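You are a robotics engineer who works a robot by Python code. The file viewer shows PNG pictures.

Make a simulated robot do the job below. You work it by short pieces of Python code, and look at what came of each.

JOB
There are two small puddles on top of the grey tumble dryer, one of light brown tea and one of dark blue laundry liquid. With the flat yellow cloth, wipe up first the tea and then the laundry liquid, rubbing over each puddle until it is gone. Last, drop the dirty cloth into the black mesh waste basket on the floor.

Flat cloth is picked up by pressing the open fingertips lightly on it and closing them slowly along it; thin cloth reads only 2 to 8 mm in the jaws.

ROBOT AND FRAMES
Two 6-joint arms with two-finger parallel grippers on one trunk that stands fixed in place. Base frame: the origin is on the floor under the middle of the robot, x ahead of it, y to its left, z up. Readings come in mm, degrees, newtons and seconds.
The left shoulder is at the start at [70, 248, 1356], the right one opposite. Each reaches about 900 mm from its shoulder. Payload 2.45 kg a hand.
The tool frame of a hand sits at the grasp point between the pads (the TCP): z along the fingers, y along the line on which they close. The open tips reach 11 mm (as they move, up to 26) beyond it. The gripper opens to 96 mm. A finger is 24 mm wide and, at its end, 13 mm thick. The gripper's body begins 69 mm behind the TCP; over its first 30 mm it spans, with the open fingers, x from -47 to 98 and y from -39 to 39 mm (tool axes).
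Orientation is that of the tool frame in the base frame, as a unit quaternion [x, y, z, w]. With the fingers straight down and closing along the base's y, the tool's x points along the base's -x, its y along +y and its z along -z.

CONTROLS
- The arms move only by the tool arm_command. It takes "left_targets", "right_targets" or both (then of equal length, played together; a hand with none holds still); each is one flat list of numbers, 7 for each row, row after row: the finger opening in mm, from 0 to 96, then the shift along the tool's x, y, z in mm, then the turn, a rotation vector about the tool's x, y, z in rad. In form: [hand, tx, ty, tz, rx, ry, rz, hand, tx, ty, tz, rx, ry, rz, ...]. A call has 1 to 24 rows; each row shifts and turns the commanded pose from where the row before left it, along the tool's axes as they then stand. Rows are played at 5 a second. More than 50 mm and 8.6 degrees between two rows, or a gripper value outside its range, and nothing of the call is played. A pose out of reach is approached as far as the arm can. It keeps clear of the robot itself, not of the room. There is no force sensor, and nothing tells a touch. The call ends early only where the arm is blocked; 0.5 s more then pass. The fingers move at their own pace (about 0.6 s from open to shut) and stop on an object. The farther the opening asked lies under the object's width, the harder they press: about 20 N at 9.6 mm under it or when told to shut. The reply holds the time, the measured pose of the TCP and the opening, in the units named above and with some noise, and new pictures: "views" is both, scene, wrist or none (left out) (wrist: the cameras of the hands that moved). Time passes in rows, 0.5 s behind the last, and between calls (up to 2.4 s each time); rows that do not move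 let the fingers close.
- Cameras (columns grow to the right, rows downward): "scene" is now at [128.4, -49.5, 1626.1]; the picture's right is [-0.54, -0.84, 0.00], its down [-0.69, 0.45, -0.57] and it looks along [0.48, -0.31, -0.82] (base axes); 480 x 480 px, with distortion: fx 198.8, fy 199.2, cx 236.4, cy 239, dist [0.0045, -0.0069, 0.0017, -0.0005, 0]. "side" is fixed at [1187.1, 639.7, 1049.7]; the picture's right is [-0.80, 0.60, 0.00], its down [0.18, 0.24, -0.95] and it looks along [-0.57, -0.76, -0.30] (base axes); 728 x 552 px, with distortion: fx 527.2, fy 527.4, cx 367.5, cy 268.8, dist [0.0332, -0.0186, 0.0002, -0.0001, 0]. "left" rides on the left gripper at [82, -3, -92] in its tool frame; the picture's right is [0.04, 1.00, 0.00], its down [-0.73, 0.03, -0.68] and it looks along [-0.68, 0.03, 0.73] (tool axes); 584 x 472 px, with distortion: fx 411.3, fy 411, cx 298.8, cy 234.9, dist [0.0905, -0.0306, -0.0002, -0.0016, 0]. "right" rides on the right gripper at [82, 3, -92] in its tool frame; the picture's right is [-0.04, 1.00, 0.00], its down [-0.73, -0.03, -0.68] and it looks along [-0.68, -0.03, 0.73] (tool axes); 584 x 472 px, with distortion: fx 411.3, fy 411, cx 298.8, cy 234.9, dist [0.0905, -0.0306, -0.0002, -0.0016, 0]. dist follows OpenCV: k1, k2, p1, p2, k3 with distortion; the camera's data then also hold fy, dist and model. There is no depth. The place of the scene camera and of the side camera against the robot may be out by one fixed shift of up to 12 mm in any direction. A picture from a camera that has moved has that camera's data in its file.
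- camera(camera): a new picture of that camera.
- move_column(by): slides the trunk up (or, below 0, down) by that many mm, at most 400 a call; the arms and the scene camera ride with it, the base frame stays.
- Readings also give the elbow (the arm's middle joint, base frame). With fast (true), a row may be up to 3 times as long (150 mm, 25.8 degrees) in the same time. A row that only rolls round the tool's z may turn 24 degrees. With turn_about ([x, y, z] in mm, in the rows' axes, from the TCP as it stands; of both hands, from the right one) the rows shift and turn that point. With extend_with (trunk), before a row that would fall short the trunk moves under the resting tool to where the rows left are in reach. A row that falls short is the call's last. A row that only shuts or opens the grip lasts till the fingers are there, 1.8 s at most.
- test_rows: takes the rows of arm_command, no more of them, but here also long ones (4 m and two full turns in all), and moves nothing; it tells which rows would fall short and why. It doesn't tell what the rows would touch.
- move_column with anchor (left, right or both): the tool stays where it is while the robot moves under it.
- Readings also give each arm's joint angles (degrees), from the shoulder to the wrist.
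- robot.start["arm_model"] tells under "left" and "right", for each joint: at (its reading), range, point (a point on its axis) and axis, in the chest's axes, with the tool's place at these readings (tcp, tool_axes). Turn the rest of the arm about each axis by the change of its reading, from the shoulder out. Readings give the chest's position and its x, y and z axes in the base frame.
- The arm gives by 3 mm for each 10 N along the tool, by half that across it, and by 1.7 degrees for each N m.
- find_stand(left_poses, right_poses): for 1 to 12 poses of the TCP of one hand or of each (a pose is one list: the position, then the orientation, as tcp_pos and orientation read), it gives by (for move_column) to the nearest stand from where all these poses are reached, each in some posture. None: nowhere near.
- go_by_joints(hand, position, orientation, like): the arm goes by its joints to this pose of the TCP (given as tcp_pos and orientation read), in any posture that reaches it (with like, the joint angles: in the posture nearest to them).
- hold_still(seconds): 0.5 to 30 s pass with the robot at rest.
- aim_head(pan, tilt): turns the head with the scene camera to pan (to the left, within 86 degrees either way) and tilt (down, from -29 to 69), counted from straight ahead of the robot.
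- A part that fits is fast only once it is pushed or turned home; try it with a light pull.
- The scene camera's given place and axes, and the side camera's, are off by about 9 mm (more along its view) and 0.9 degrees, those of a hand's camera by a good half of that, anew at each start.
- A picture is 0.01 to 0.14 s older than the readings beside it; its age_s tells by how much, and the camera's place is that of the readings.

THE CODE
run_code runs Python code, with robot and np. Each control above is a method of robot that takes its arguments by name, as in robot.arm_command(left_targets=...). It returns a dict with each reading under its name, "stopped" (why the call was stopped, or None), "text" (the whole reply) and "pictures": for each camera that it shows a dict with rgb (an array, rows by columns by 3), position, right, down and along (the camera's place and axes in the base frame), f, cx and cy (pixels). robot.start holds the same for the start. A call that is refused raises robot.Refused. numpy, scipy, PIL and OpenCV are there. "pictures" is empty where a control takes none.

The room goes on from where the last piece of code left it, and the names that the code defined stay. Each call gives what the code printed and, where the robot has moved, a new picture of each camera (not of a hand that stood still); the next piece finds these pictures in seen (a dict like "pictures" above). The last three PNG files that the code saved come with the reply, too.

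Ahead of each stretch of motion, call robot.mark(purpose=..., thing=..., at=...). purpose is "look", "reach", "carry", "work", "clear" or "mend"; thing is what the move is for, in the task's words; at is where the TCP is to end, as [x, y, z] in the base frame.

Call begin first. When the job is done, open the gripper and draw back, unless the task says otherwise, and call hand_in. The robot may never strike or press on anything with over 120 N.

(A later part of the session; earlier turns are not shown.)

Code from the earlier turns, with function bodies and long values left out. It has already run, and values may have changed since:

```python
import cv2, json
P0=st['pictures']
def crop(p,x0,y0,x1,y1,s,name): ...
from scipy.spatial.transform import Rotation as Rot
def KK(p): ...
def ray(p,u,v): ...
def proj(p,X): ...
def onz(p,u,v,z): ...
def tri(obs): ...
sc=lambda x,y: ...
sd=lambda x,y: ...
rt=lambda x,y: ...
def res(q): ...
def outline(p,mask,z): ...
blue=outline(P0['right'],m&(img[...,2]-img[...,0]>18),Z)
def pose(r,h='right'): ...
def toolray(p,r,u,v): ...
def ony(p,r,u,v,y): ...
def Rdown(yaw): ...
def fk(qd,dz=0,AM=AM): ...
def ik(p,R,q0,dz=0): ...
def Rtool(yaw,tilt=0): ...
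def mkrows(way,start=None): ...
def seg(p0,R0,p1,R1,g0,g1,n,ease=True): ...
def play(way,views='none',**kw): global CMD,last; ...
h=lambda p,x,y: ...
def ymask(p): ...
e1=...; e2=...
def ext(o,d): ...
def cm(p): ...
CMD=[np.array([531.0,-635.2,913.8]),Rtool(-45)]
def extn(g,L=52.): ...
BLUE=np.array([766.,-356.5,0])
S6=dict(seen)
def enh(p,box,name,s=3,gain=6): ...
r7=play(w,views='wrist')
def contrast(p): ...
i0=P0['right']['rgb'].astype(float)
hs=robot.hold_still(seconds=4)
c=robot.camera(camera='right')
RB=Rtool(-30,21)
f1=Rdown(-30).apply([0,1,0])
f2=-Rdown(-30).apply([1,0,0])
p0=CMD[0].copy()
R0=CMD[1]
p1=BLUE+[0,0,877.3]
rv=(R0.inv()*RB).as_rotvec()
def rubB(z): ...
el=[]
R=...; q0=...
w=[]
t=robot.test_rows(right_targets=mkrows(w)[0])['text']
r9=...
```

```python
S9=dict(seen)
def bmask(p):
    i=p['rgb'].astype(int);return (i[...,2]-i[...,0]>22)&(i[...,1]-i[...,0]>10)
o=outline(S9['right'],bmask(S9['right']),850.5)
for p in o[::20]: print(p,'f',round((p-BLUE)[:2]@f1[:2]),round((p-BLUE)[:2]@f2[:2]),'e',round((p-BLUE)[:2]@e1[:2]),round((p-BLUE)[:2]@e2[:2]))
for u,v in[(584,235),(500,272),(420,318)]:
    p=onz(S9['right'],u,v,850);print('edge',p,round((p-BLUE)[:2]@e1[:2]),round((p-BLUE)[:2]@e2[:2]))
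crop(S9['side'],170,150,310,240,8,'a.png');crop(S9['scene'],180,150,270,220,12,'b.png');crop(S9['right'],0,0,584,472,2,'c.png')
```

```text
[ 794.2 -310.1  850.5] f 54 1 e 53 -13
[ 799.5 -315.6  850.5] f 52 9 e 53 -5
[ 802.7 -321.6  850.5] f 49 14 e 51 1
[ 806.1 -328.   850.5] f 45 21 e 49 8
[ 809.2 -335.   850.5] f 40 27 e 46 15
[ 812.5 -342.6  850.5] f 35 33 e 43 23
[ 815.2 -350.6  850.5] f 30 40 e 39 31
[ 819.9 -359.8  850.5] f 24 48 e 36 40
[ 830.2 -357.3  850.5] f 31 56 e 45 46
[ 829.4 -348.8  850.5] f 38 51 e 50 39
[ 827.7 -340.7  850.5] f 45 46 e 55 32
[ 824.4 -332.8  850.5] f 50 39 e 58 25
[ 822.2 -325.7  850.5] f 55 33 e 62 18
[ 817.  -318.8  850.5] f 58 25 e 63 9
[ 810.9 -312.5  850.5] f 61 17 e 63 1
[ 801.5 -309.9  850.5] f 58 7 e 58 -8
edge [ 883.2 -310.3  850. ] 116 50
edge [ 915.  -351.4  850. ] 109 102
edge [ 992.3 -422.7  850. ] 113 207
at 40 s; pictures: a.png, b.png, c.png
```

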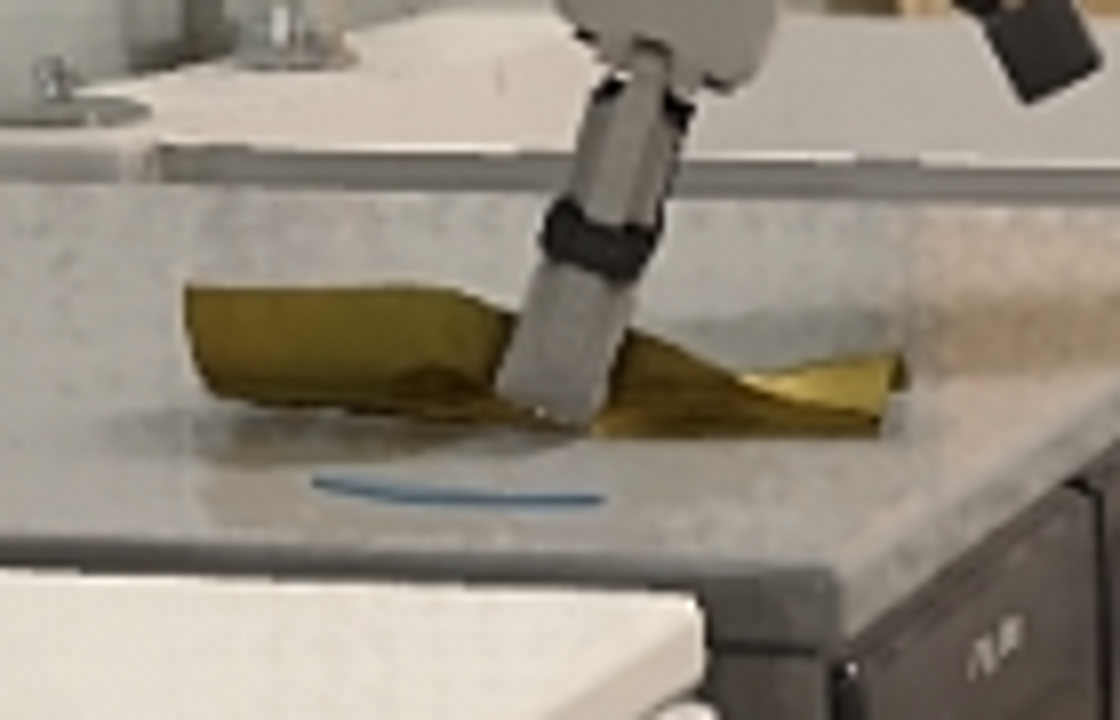

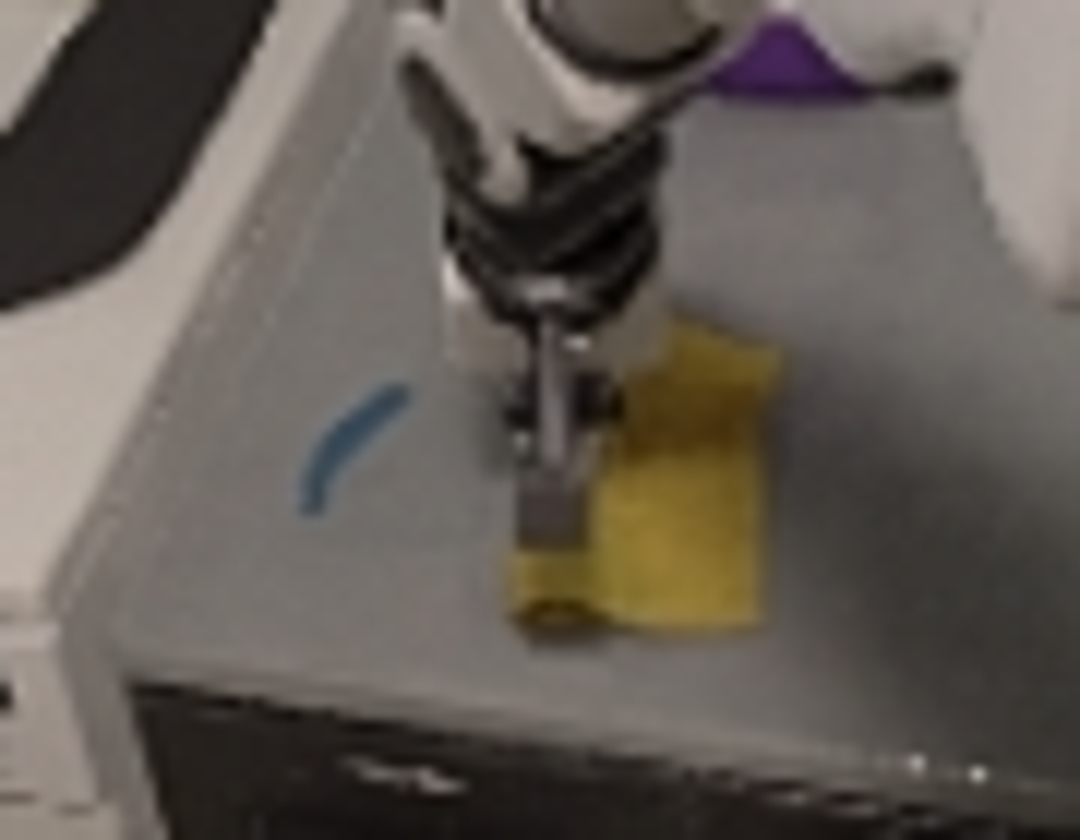

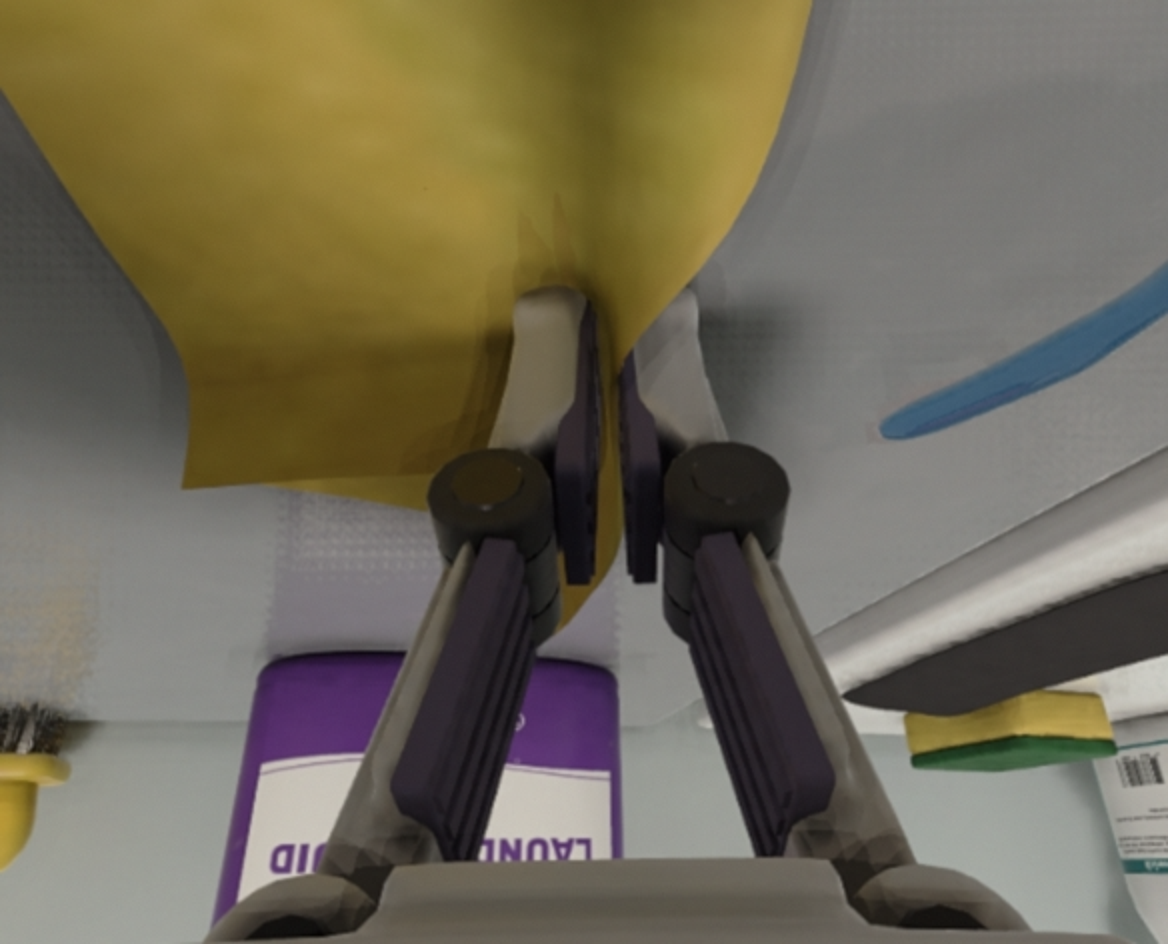

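```python
def Rt3(yaw,tilt,roll): return Rtool(yaw,tilt)*Rot.from_euler('x',-roll,degrees=True)
corn=np.array([[x,y,25.3] for x in(-12,12) for y in(-14.3,14.3)])
def tcp_for(c,R,z=850.):  # TCP for the covered fingertip's near edge at c
    v=R.apply([12,-7,25.3]);low=R.apply(corn)[:,2].min()
    return np.array([c[0]-v[0],c[1]-v[1],z-low])
print('now',tcp_for(BLUE,RB),'z axis',Rt3(-30,28,15).apply([0,0,1])*10, R.apply(corn)[:,2])
g=onz(S9['right'],300,20,853);print('green',(g-np.array(r9['right_tcp_pos']))[:2]@f1[:2],(g-np.array(r9['right_tcp_pos']))[:2]@f2[:2])
for dz in(-158,-220,-280):
  for yaw,tilt,roll in((-30,28,10),(-30,28,15),(-30,32,12),(-30,35,12),(-20,32,8),(-30,38,12)):
    R=Rt3(yaw,tilt,roll);o=[];q0=np.array(r9['right_joint angles'])
    for a,b in((36,58),(46,55),(62,25)):
        p=tcp_for(BLUE+a*f1+b*f2,R);q0,e=ik(p+[-5,1,4],R,q0,dz);o.append((round(q0[3]),round(q0[4]),round(q0[5]),round(e)))
    body=R.apply([[98,y,-69] for y in(-39,39)])[:,2].min()+p[2]-850
    print(dz,yaw,tilt,roll,o,'body clear',round(body))
```

```text
now [ 771.4 -351.5  877.9] z axis [ 5.2 -0.  -8.5] [-19.3 -19.3 -27.9 -27.9]
green 2.44780840116092 -46.60225799940885
-158 -30 28 10 [(31, -2, -32, 0), (30, -3, -33, 0), (45, -8, -24, 0)] body clear 38
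-158 -30 28 15 [(36, 9, -28, 0), (35, 8, -28, 0), (48, 6, -20, 0)] body clear 34
-158 -30 32 12 [(41, -3, -21, 0), (41, -4, -21, 0), (52, -11, -15, 0)] body clear 28
-158 -30 35 12 [(46, -8, -15, 0), (45, -10, -16, 0), (55, -23, -10, 0)] body clear 22
-158 -20 32 8 [(40, 2, -23, 0), (39, 1, -24, 0), (50, -3, -17, 0)] body clear 31
-158 -30 38 12 [(50, -20, -10, 0), (49, -21, -10, 0), (58, -50, -7, 0)] body clear 16
-220 -30 28 10 [(39, -4, -33, 0), (38, -5, -34, 0), (50, -8, -27, 0)] body clear 38
-220 -30 28 15 [(42, 6, -29, 0), (42, 5, -30, 0), (53, 4, -23, 0)] body clear 34
-220 -30 32 12 [(47, -5, -23, 0), (47, -5, -23, 0), (57, -11, -18, 0)] body clear 28
-220 -30 35 12 [(52, -10, -17, 0), (51, -11, -18, 0), (60, -20, -13, 0)] body clear 22
-220 -20 32 8 [(46, 0, -25, 0), (45, -1, -26, 0), (55, -4, -20, 0)] body clear 31
-220 -30 38 12 [(56, -20, -12, 0), (55, -21, -13, 0), (63, -38, -9, 0)] body clear 16
-280 -30 28 10 [(41, -5, -37, 0), (41, -5, -37, 0), (52, -8, -31, 0)] body clear 38
-280 -30 28 15 [(45, 3, -33, 0), (44, 3, -33, 0), (55, 2, -27, 0)] body clear 34
-280 -30 32 12 [(50, -6, -27, 0), (49, -6, -27, 0), (59, -10, -22, 0)] body clear 28
-280 -30 35 12 [(54, -10, -21, 0), (54, -11, -22, 0), (62, -17, -17, 0)] body clear 22
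-280 -20 32 8 [(48, -2, -29, 0), (48, -2, -29, 0), (57, -5, -24, 0)] body clear 31
-280 -30 38 12 [(58, -18, -16, 0), (58, -18, -17, 0), (65, -28, -13, 0)] body clear 16
at 40 s; pictures: none, as the robot has not moved
```

```python
RC=Rt3(-30,28,13)
p0=CMD[0].copy();R0=CMD[1];p1=tcp_for(BLUE+46*f1+57*f2,RC)-[0,0,1.2];print(p1)
rv=(R0.inv()*RC).as_rotvec();w=[]
for s,z in((.0,892),(.1,912),(.32,926),(.58,928),(.8,918),(.94,900),(1,886),(1,p1[2])):
    p=p0*(1-s)+p1*s;p[2]=z;w.append((0,p,R0*Rot.from_rotvec(rv*s)))
t=robot.test_rows(right_targets=mkrows(w)[0])['text'];print(t)
if 'every row' in t:
    robot.mark(purpose='mend',thing='streak of laundry liquid left by the strokes',at=p1.round().tolist())
    r10=play(w)
    crop(robot.camera(camera='side')['pictures']['side'],150,140,310,240,7,'a.png')
```

```text
[ 837.4 -343.3  879. ]
every row is in reach
t 42.2 stopped None cmd [ 837.4 -343.3  879. ] meas [ 840.7 -341.7  881.7] err [3.3 1.6 2.7] rot [-0.1  0.1  0. ] gap 2.6 chest [5.4, 1.1, 1197.0]
at 43 s; pictures: scene, right, side, a.png
```

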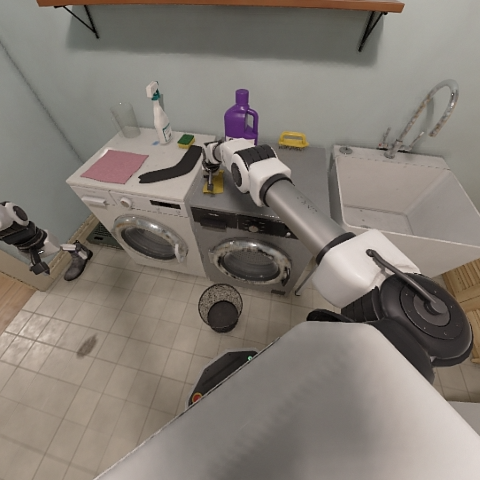

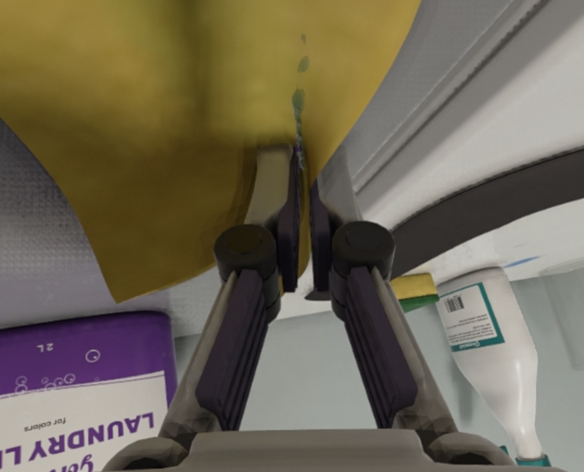

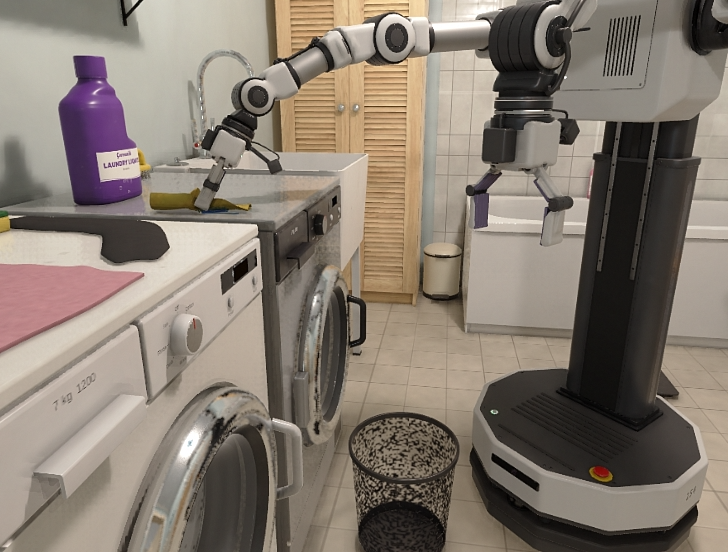

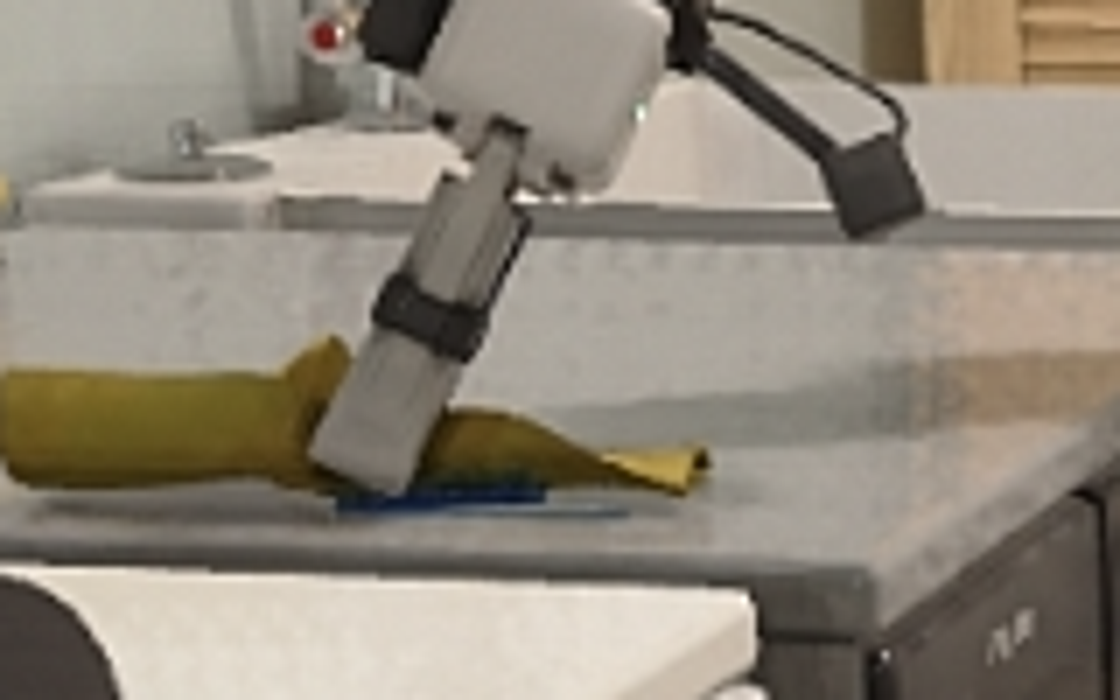

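```python
S10=dict(seen)
def avg(cam,n=6):
    ps=[robot.camera(camera=cam)['pictures'][cam] for _ in range(n)]
    p=dict(ps[-1]);p['rgb']=np.mean([x['rgb'].astype(float) for x in ps],0).round().astype(np.uint8);return p
sd10=avg('side');sc10=avg('scene')
crop(sd10,170,185,270,230,12,'a.png');crop(sc10,185,155,245,210,16,'b.png');crop(S10['right'],200,0,584,300,3,'c.png')
# side camera offset from the blue puddle at the start
obs=np.array([100+550/4-.5,120+352/4-.5]);off_sd=obs-proj(P0['side'],[BLUE+[0,0,850.5]])[0];print(off_sd)
def sdf(u,v):
    p=onz(sd10,u-off_sd[0],v-off_sd[1],850.5)-BLUE;return [round(p[:2]@x[:2]) for x in(f1,f2,e1,e2)]
print('old streak',sdf(208.6,209.8),sdf(225,211.8),sdf(245.1,211.8))
print('thin',sdf(213.8,212.1),sdf(239.5,212.9),'band',sdf(197.4,212.6),sdf(210,211.5),sdf(227.4,210.6))
print('edge',sdf(150+400/7-.5,140+556/7-.5),sdf(150+800/7-.5,140+565/7-.5))
```

```text
[1.3 0.4]
old streak [18, 52, 31, 46] [43, 18, 46, 6] [47, -20, 40, -32]
thin [43, 39, 52, 26] [57, -11, 52, -25] band [45, 69, 61, 55] [36, 47, 47, 36] [31, 15, 34, 6]
edge [106, 42, 113, 13] [129, -61, 109, -92]
at 43 s; pictures: a.png, b.png, c.png
```

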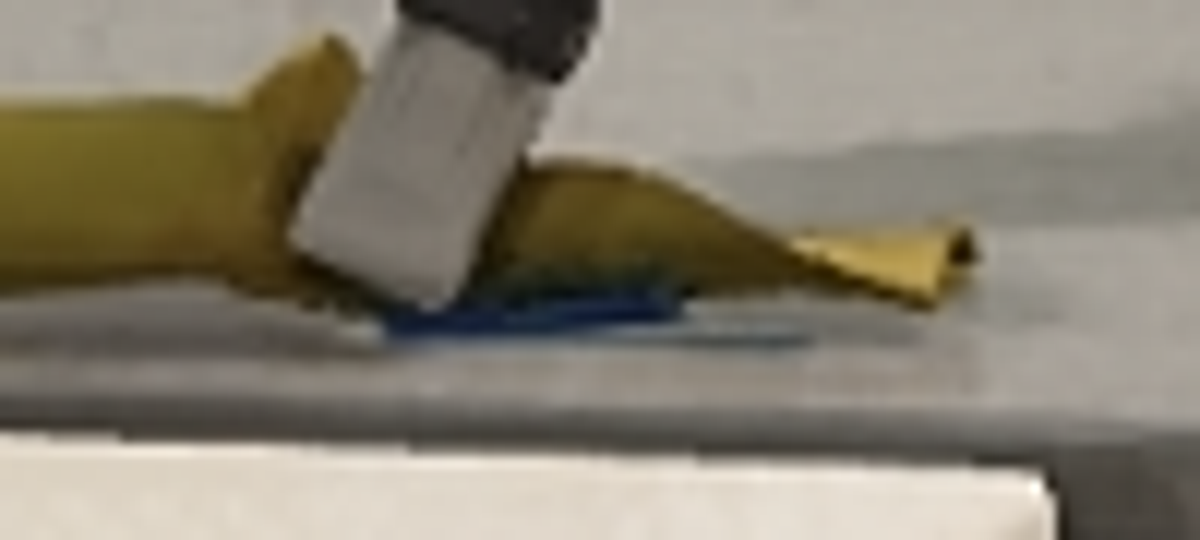

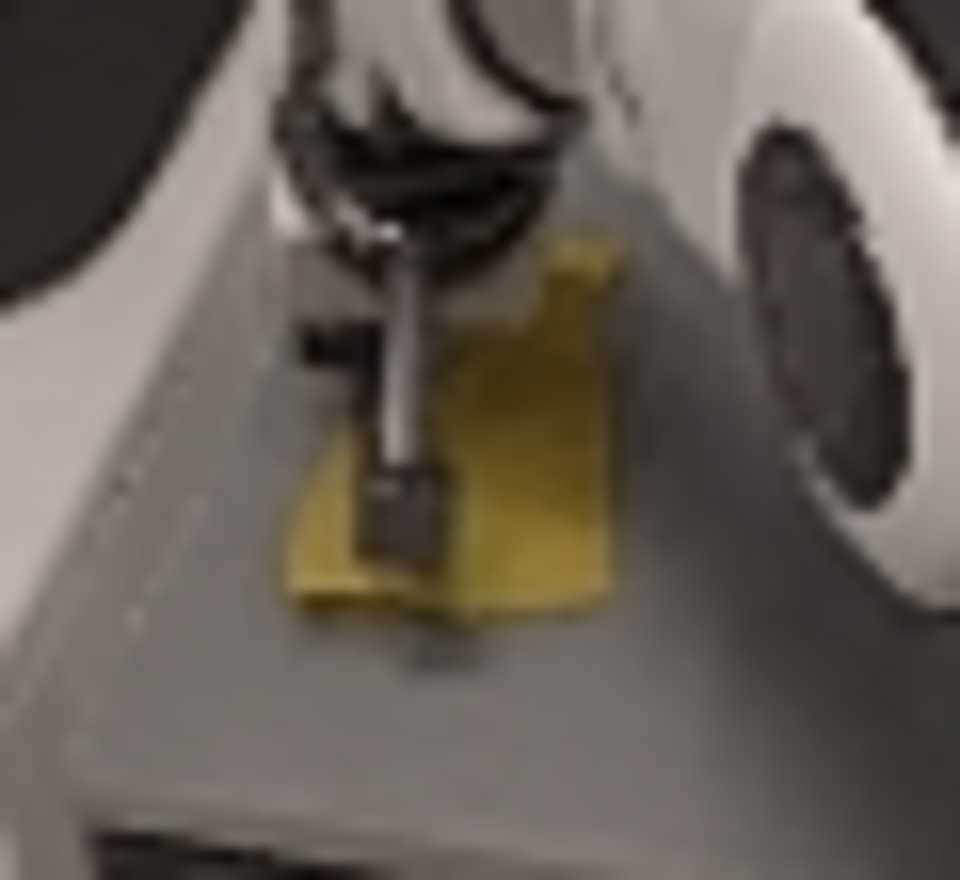

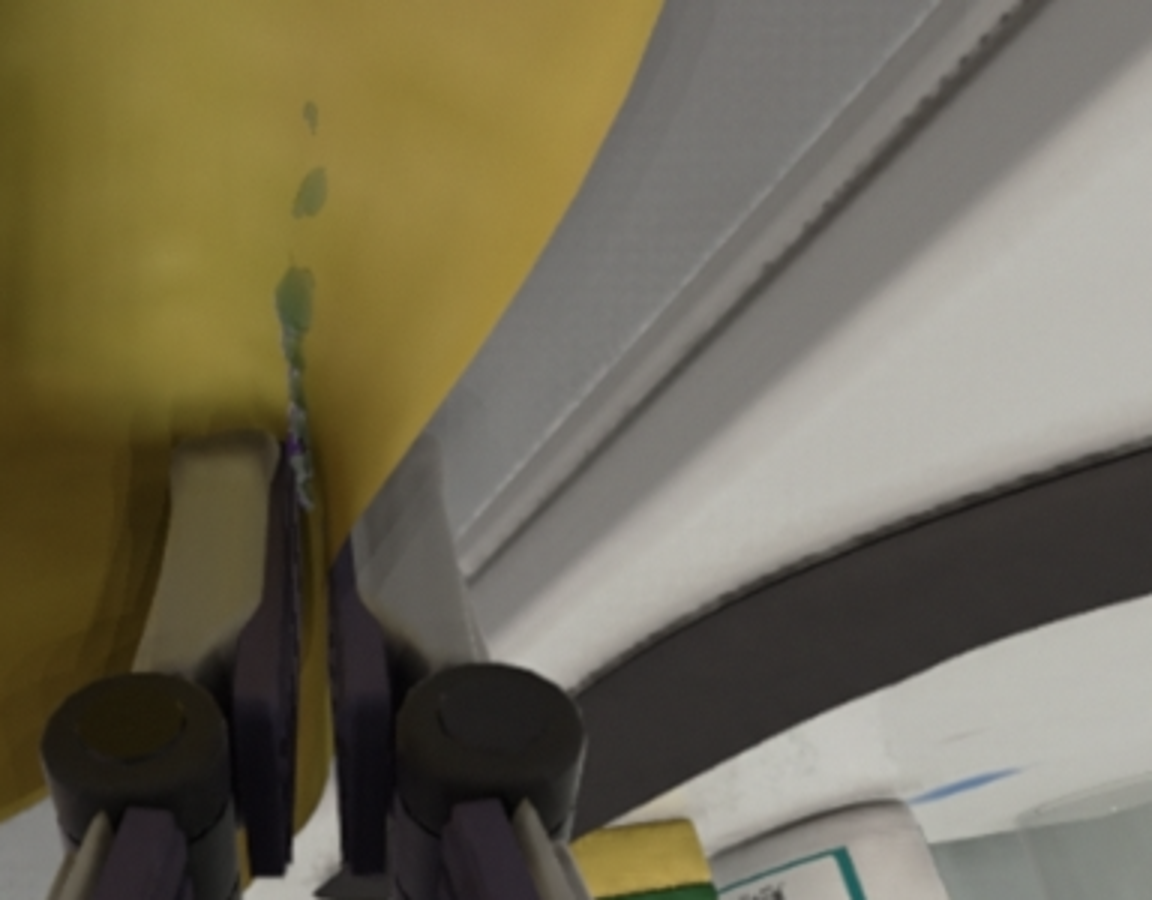

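```python
robot.mark(purpose='work',thing='soak up the laundry liquid with the yellow cloth',at=CMD[0].round().tolist())
hs=robot.hold_still(seconds=2)
sd11=avg('side');crop(sd11,170,185,270,230,12,'a.png')
crop(robot.camera(camera='right')['pictures']['right'],200,0,584,300,3,'c.png')
```

```text
at 45 s; pictures: scene, side, a.png, c.png
```

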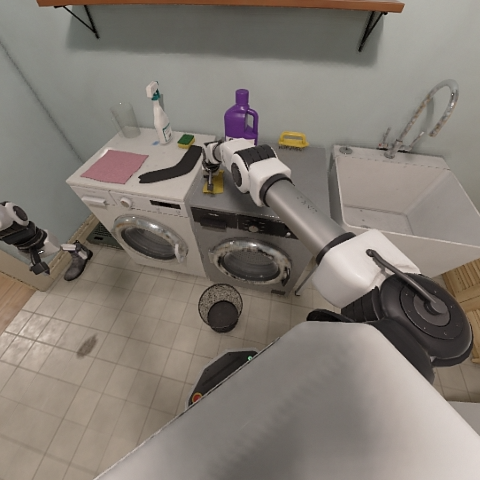

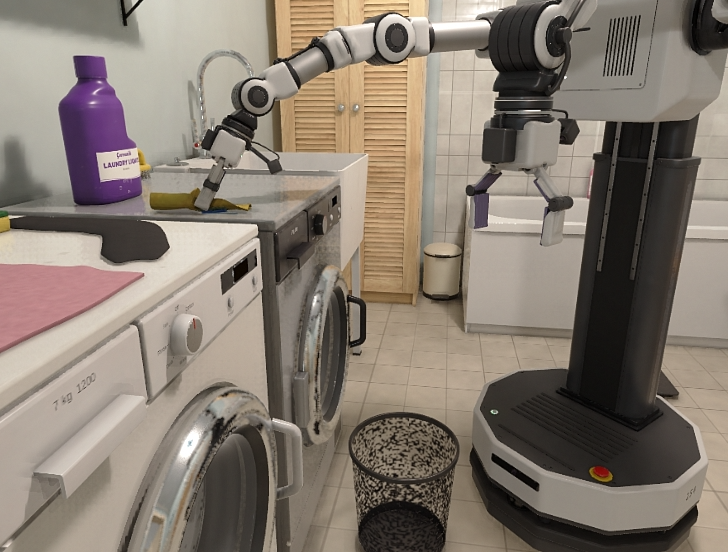

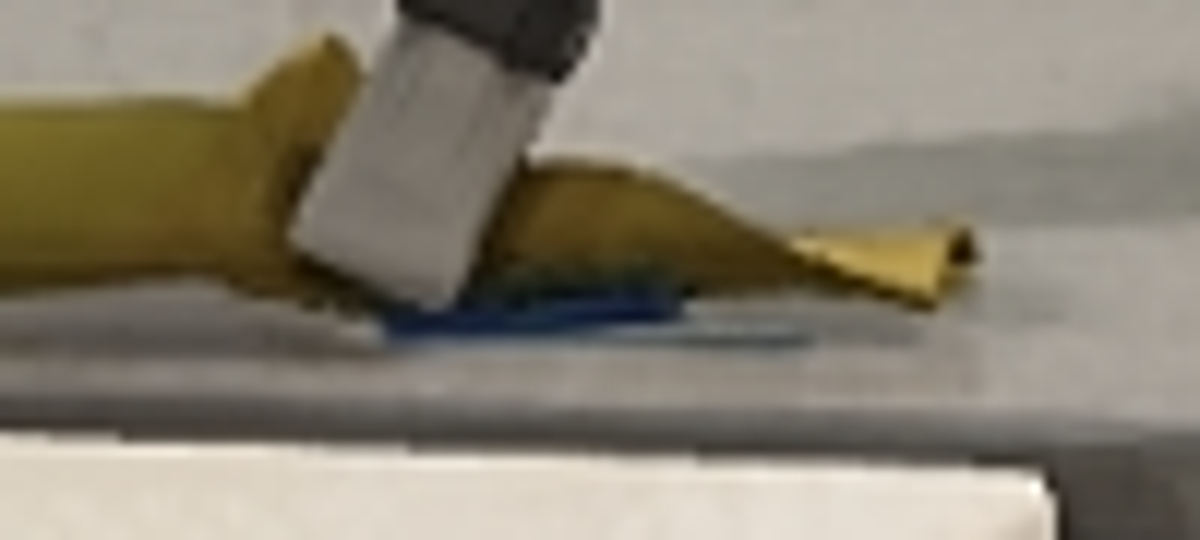

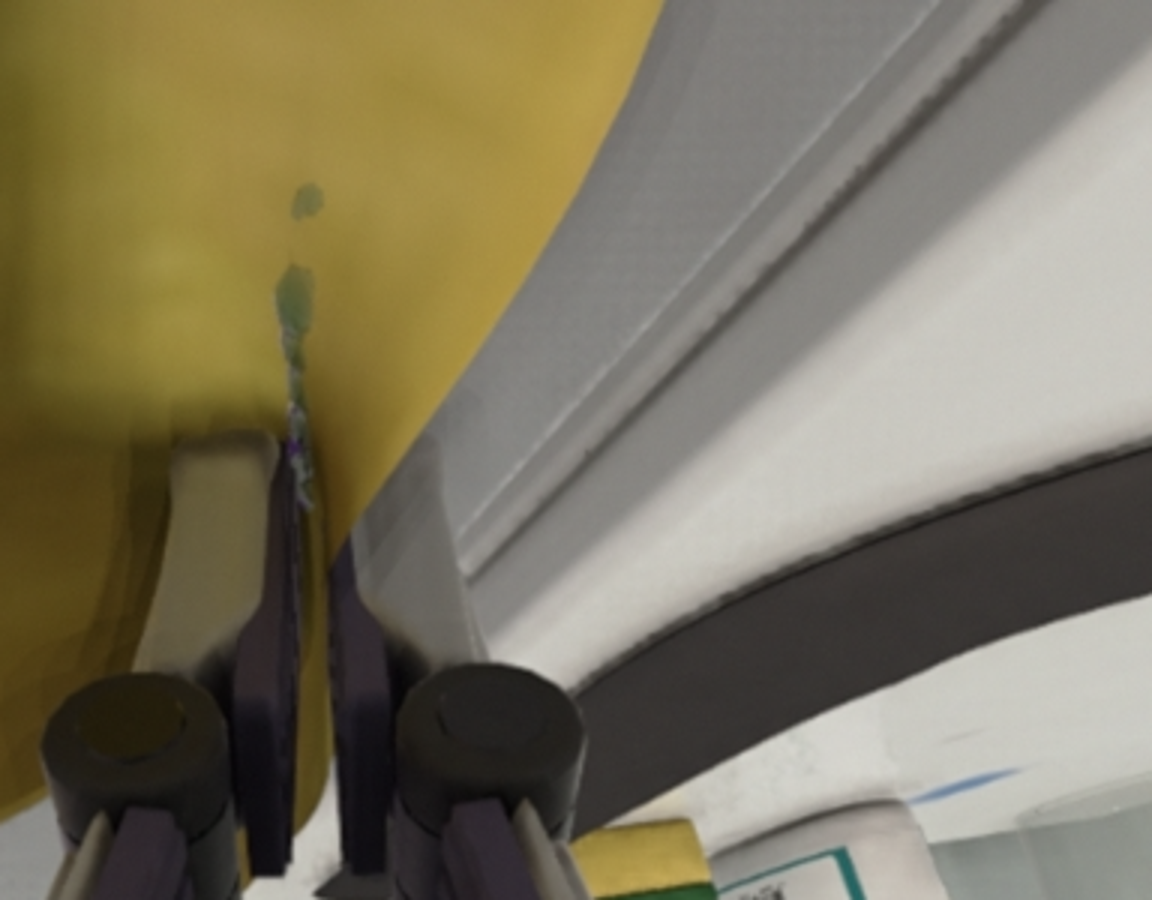

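```python
p0=CMD[0].copy()
pt=tcp_for(BLUE+62*f1+45*f2,RC);pt[2]=955
w=[]
for s,z in((0,893),(0,915),(.15,937),(.6,951),(1,955)):
    p=p0*(1-s)+pt*s;p[2]=z;w.append((0,p,RC))
t=robot.test_rows(right_targets=mkrows(w)[0])['text'];print(t)
if 'every row' in t:
    robot.mark(purpose='mend',thing='streak of laundry liquid left by the strokes',at=tcp_for(BLUE+75*f1+45*f2,RC).round().tolist())
    r11=play(w)
    sd11=avg('side');crop(sd11,150,150,290,235,9,'a.png')
    sc11=avg('scene');crop(sc11,185,155,245,210,16,'b.png')
```

```text
every row is in reach
t 47.0 stopped None cmd [ 835.  -323.5  955. ] meas [ 838.  -323.1  951.6] err [ 3.   0.4 -3.4] rot [-0.1  0.1  0. ] gap 2.6 chest [7.2, -1.1, 1197.3]
at 49 s; pictures: scene, right, side, a.png, b.png
```

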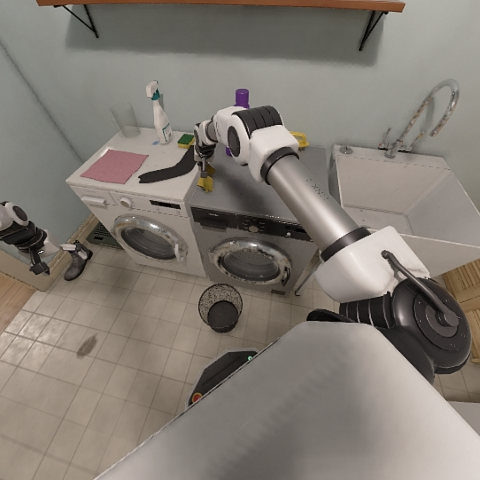

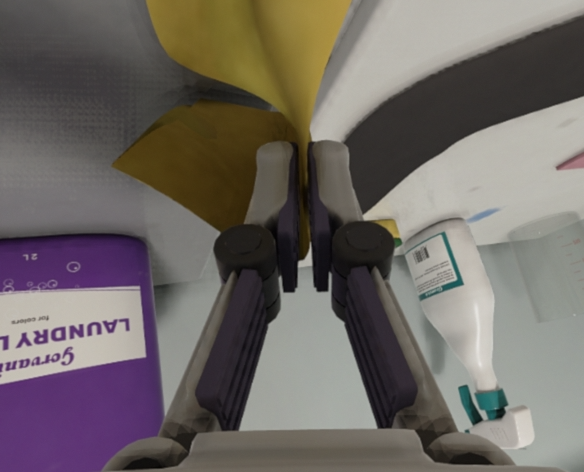

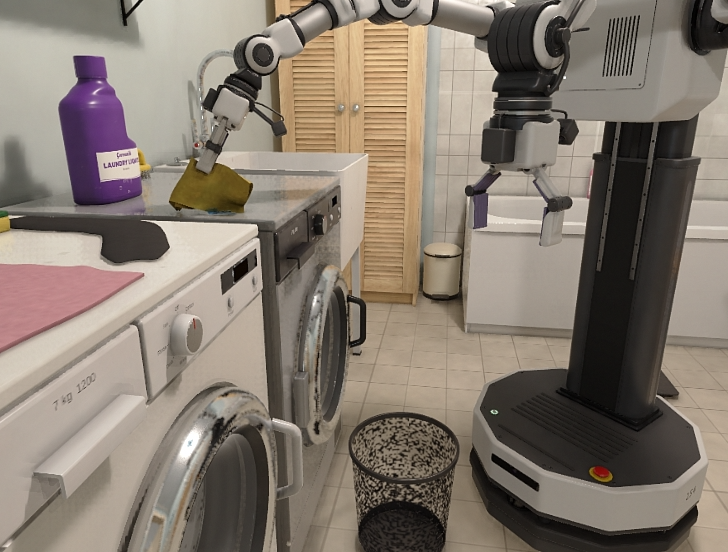

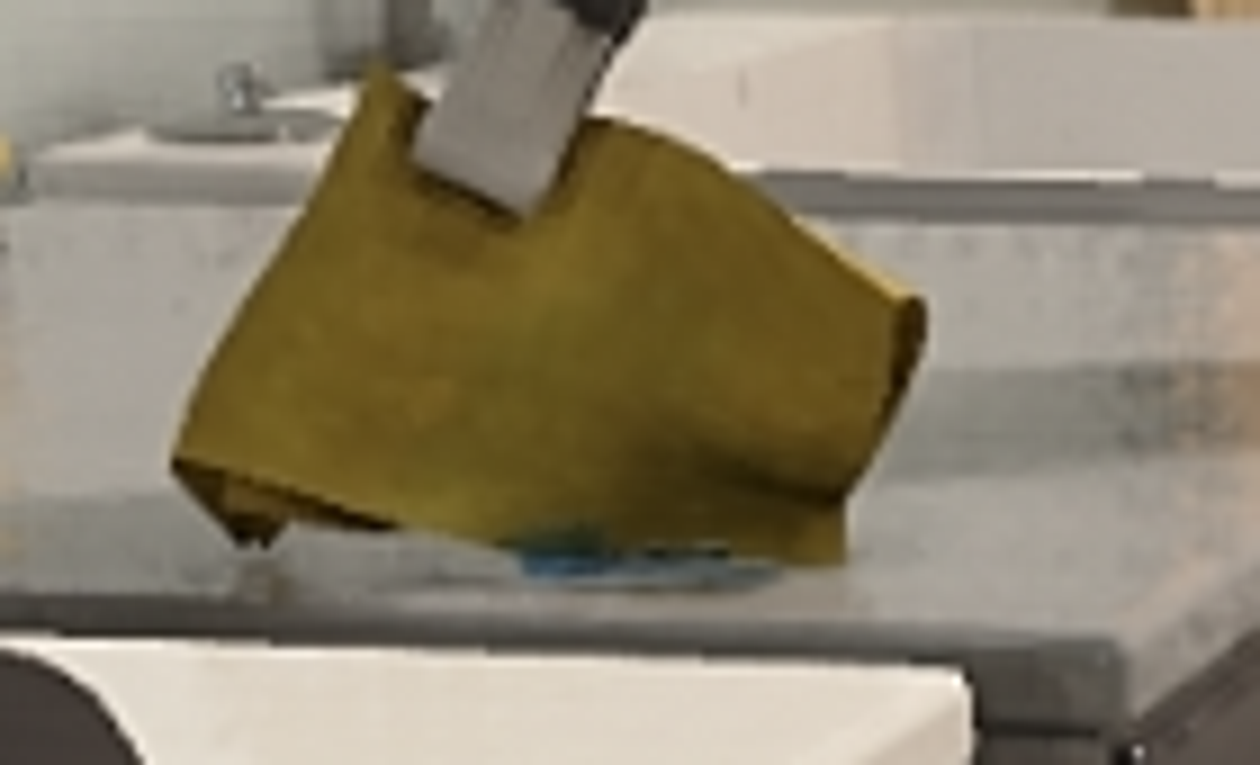

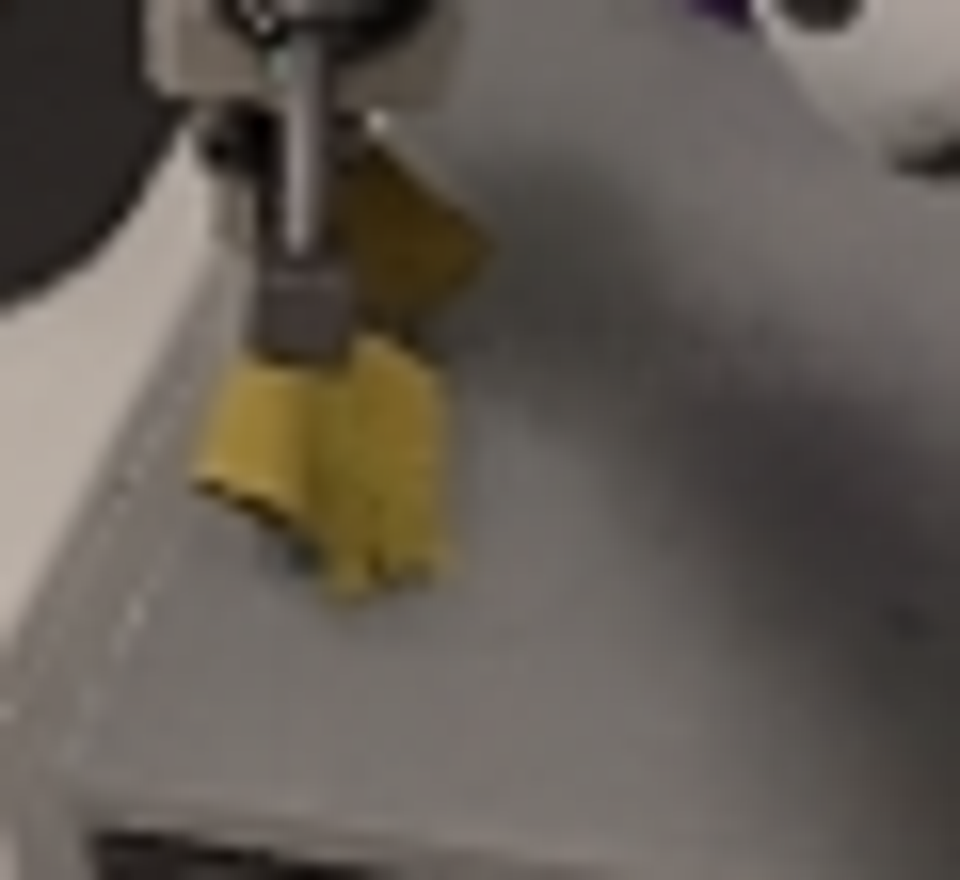

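```python
print('bead',sdf(207.3,212.6),sdf(230.6,211.2),'thin',sdf(236.2,213.1),sdf(222,214.6),sdf(198,213.9))
p0=CMD[0].copy();p1=tcp_for(BLUE+77*f1+42*f2,RC)+[-2,0,0.6];print(p1)
w=[]
for s,z in((.25,947),(.6,930),(.9,911),(1,895),(1,885),(1,p1[2])):
    p=p0*(1-s)+p1*s;p[2]=z;w.append((0,p,RC))
for s in np.array([.04,.11,.19,.28,.37,.46,.55,.64,.73,.82,.9,.96,1]):
    w.append((0,p1+s*(-110*f1-22*f2)-[0,0,1.2*s],RC))
t=robot.test_rows(right_targets=mkrows(w)[0])['text'];print(t)
if 'every row' in t:
    robot.mark(purpose='work',thing='wipe up the rest of the laundry liquid with the yellow cloth',at=w[-1][1].round().tolist())
    r12=play(w)
    sd12=avg('side');crop(sd12,170,160,310,235,9,'a.png')
    sc12=avg('scene');crop(sc12,185,155,255,215,14,'b.png')
```

```text
bead [47, 50, 58, 36] [38, 8, 38, -2] thin [58, -5, 55, -20] [69, 20, 72, 1] [58, 65, 72, 48]
[ 838.  -309.   880.8]
every row is in reach
t 52.8 stopped None cmd [ 763.9 -393.2  879.6] meas [ 764.6 -393.6  879.2] err [ 0.7 -0.4 -0.4] rot [-0.  -0.1  0.1] gap 2.6 chest [5.0, 0.3, 1198.6]
at 53 s; pictures: scene, right, side, a.png, b.png
```

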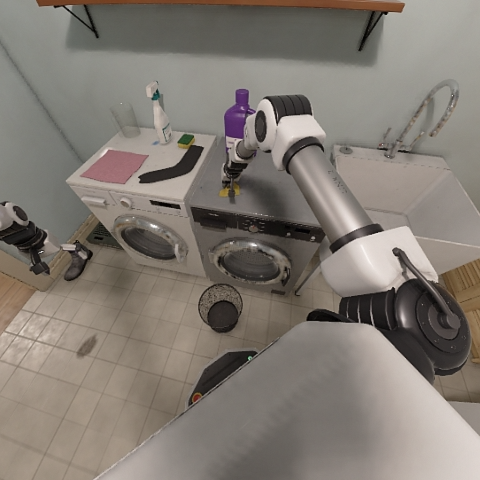

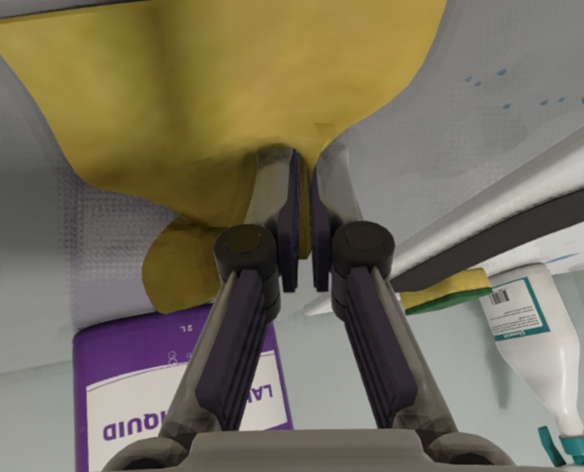

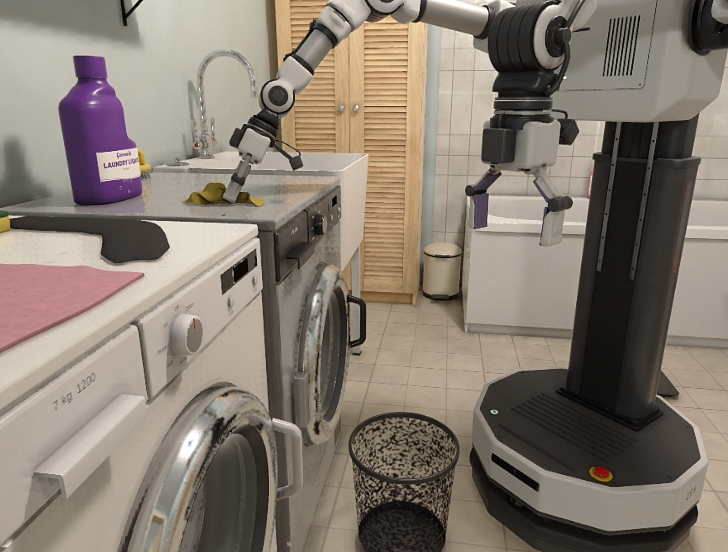

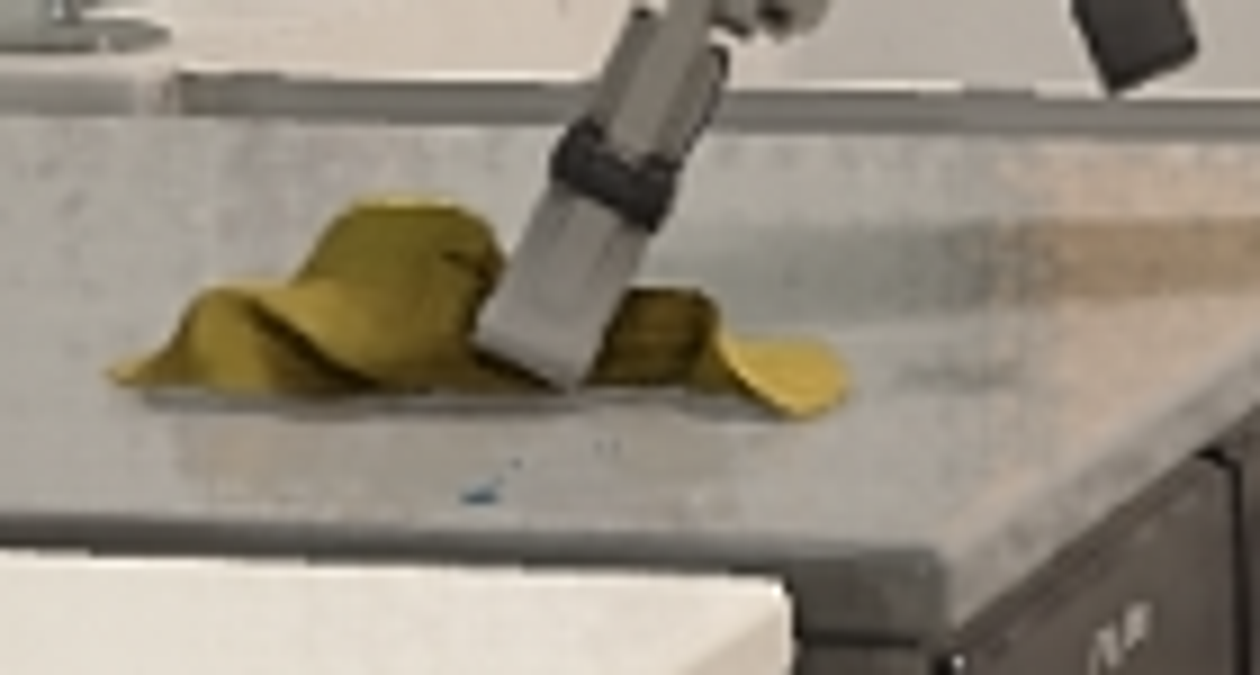

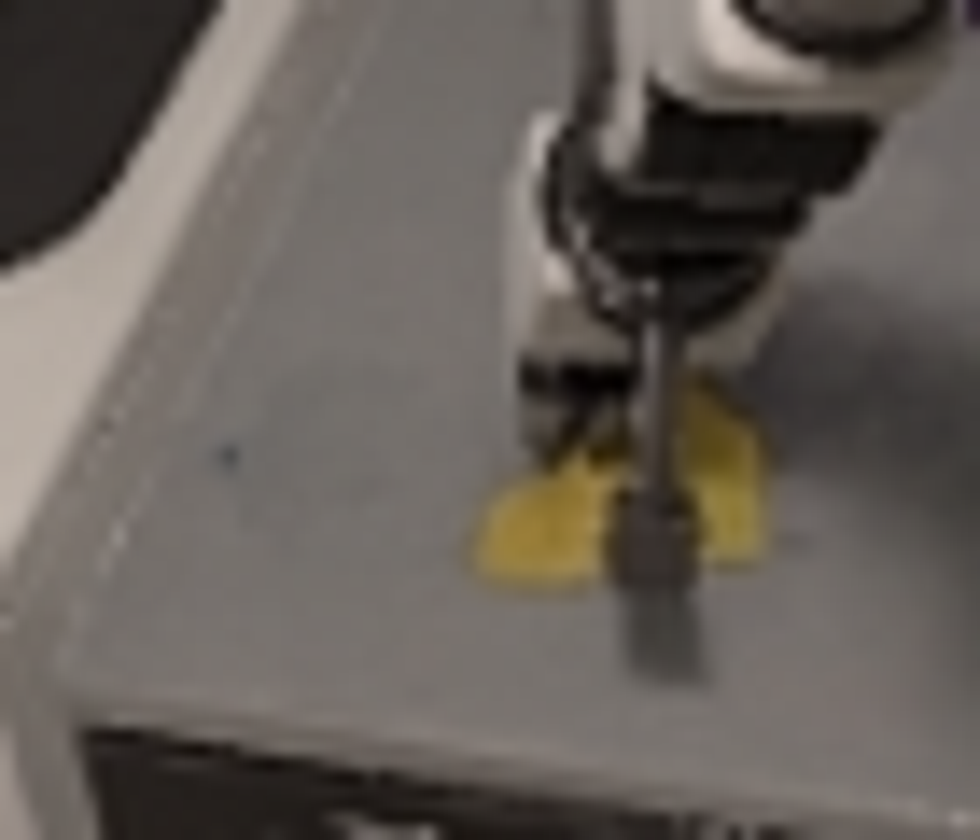

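```python
R12=avg('right')
crop(R12,380,0,584,200,5,'a.png');crop(R12,0,0,300,330,3,'b.png')
def fco(p): 
    p=p-BLUE;return [round(p[:2]@x[:2]) for x in(f1,f2,e1,e2)]
i=R12['rgb'].astype(int);m=(i[...,2]-i[...,0]>12)&(i[...,1]-i[...,0]>5);m[170:]=0
n,lab,stt,cen=cv2.connectedComponentsWithStats(m.astype(np.uint8))
for k in range(1,n): print(cen[k],stt[k,4],fco(onz(R12,*cen[k],850.5)))
for x,y in((480,496),(517,464),(607,447)): print('side',sdf(170+x/9-.5,160+y/9-.5))
off_sc=np.array([180+157/4-.5,110+412/4-.5])-proj(P0['scene'],[BLUE+[0,0,850.5]])[0]
print('scene',off_sc,fco(onz(sc12,185+230/14-.5-off_sc[0],155+456/14-.5-off_sc[1],850.5)))
print('scene edge',fco(onz(sc12,185+175/14-.5-off_sc[0],155+456/14-.5-off_sc[1],850.5)),fco(onz(sc12,185+110/14-.5-off_sc[0],155+430/14-.5-off_sc[1],850.5)))
print('contact now',fco(np.array(r12['right_tcp_pos'])+RC.apply([12,-7,25.3])))
```

```text
[501.2  72.3] 31 [35, 1, 34, -9]
[468.2  79. ] 12 [25, 1, 24, -5]
[477.5  83.6] 13 [29, 4, 30, -4]
[582.5 100. ] 13 [81, 24, 84, 2]
[560.5 100. ] 10 [70, 21, 73, 3]
[543.6 102.6] 21 [63, 21, 67, 4]
[506.5 105.9] 21 [48, 19, 52, 6]
side [70, 18, 72, 0]
side [35, 15, 38, 5]
side [18, -2, 17, -6]
scene [-0.7 -0.6] [73, 16, 74, -3]
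scene edge [91, 17, 92, -7] [113, 31, 117, 1]
contact now [-34, 19, -28, 27]
at 53 s; pictures: a.png, b.png
```

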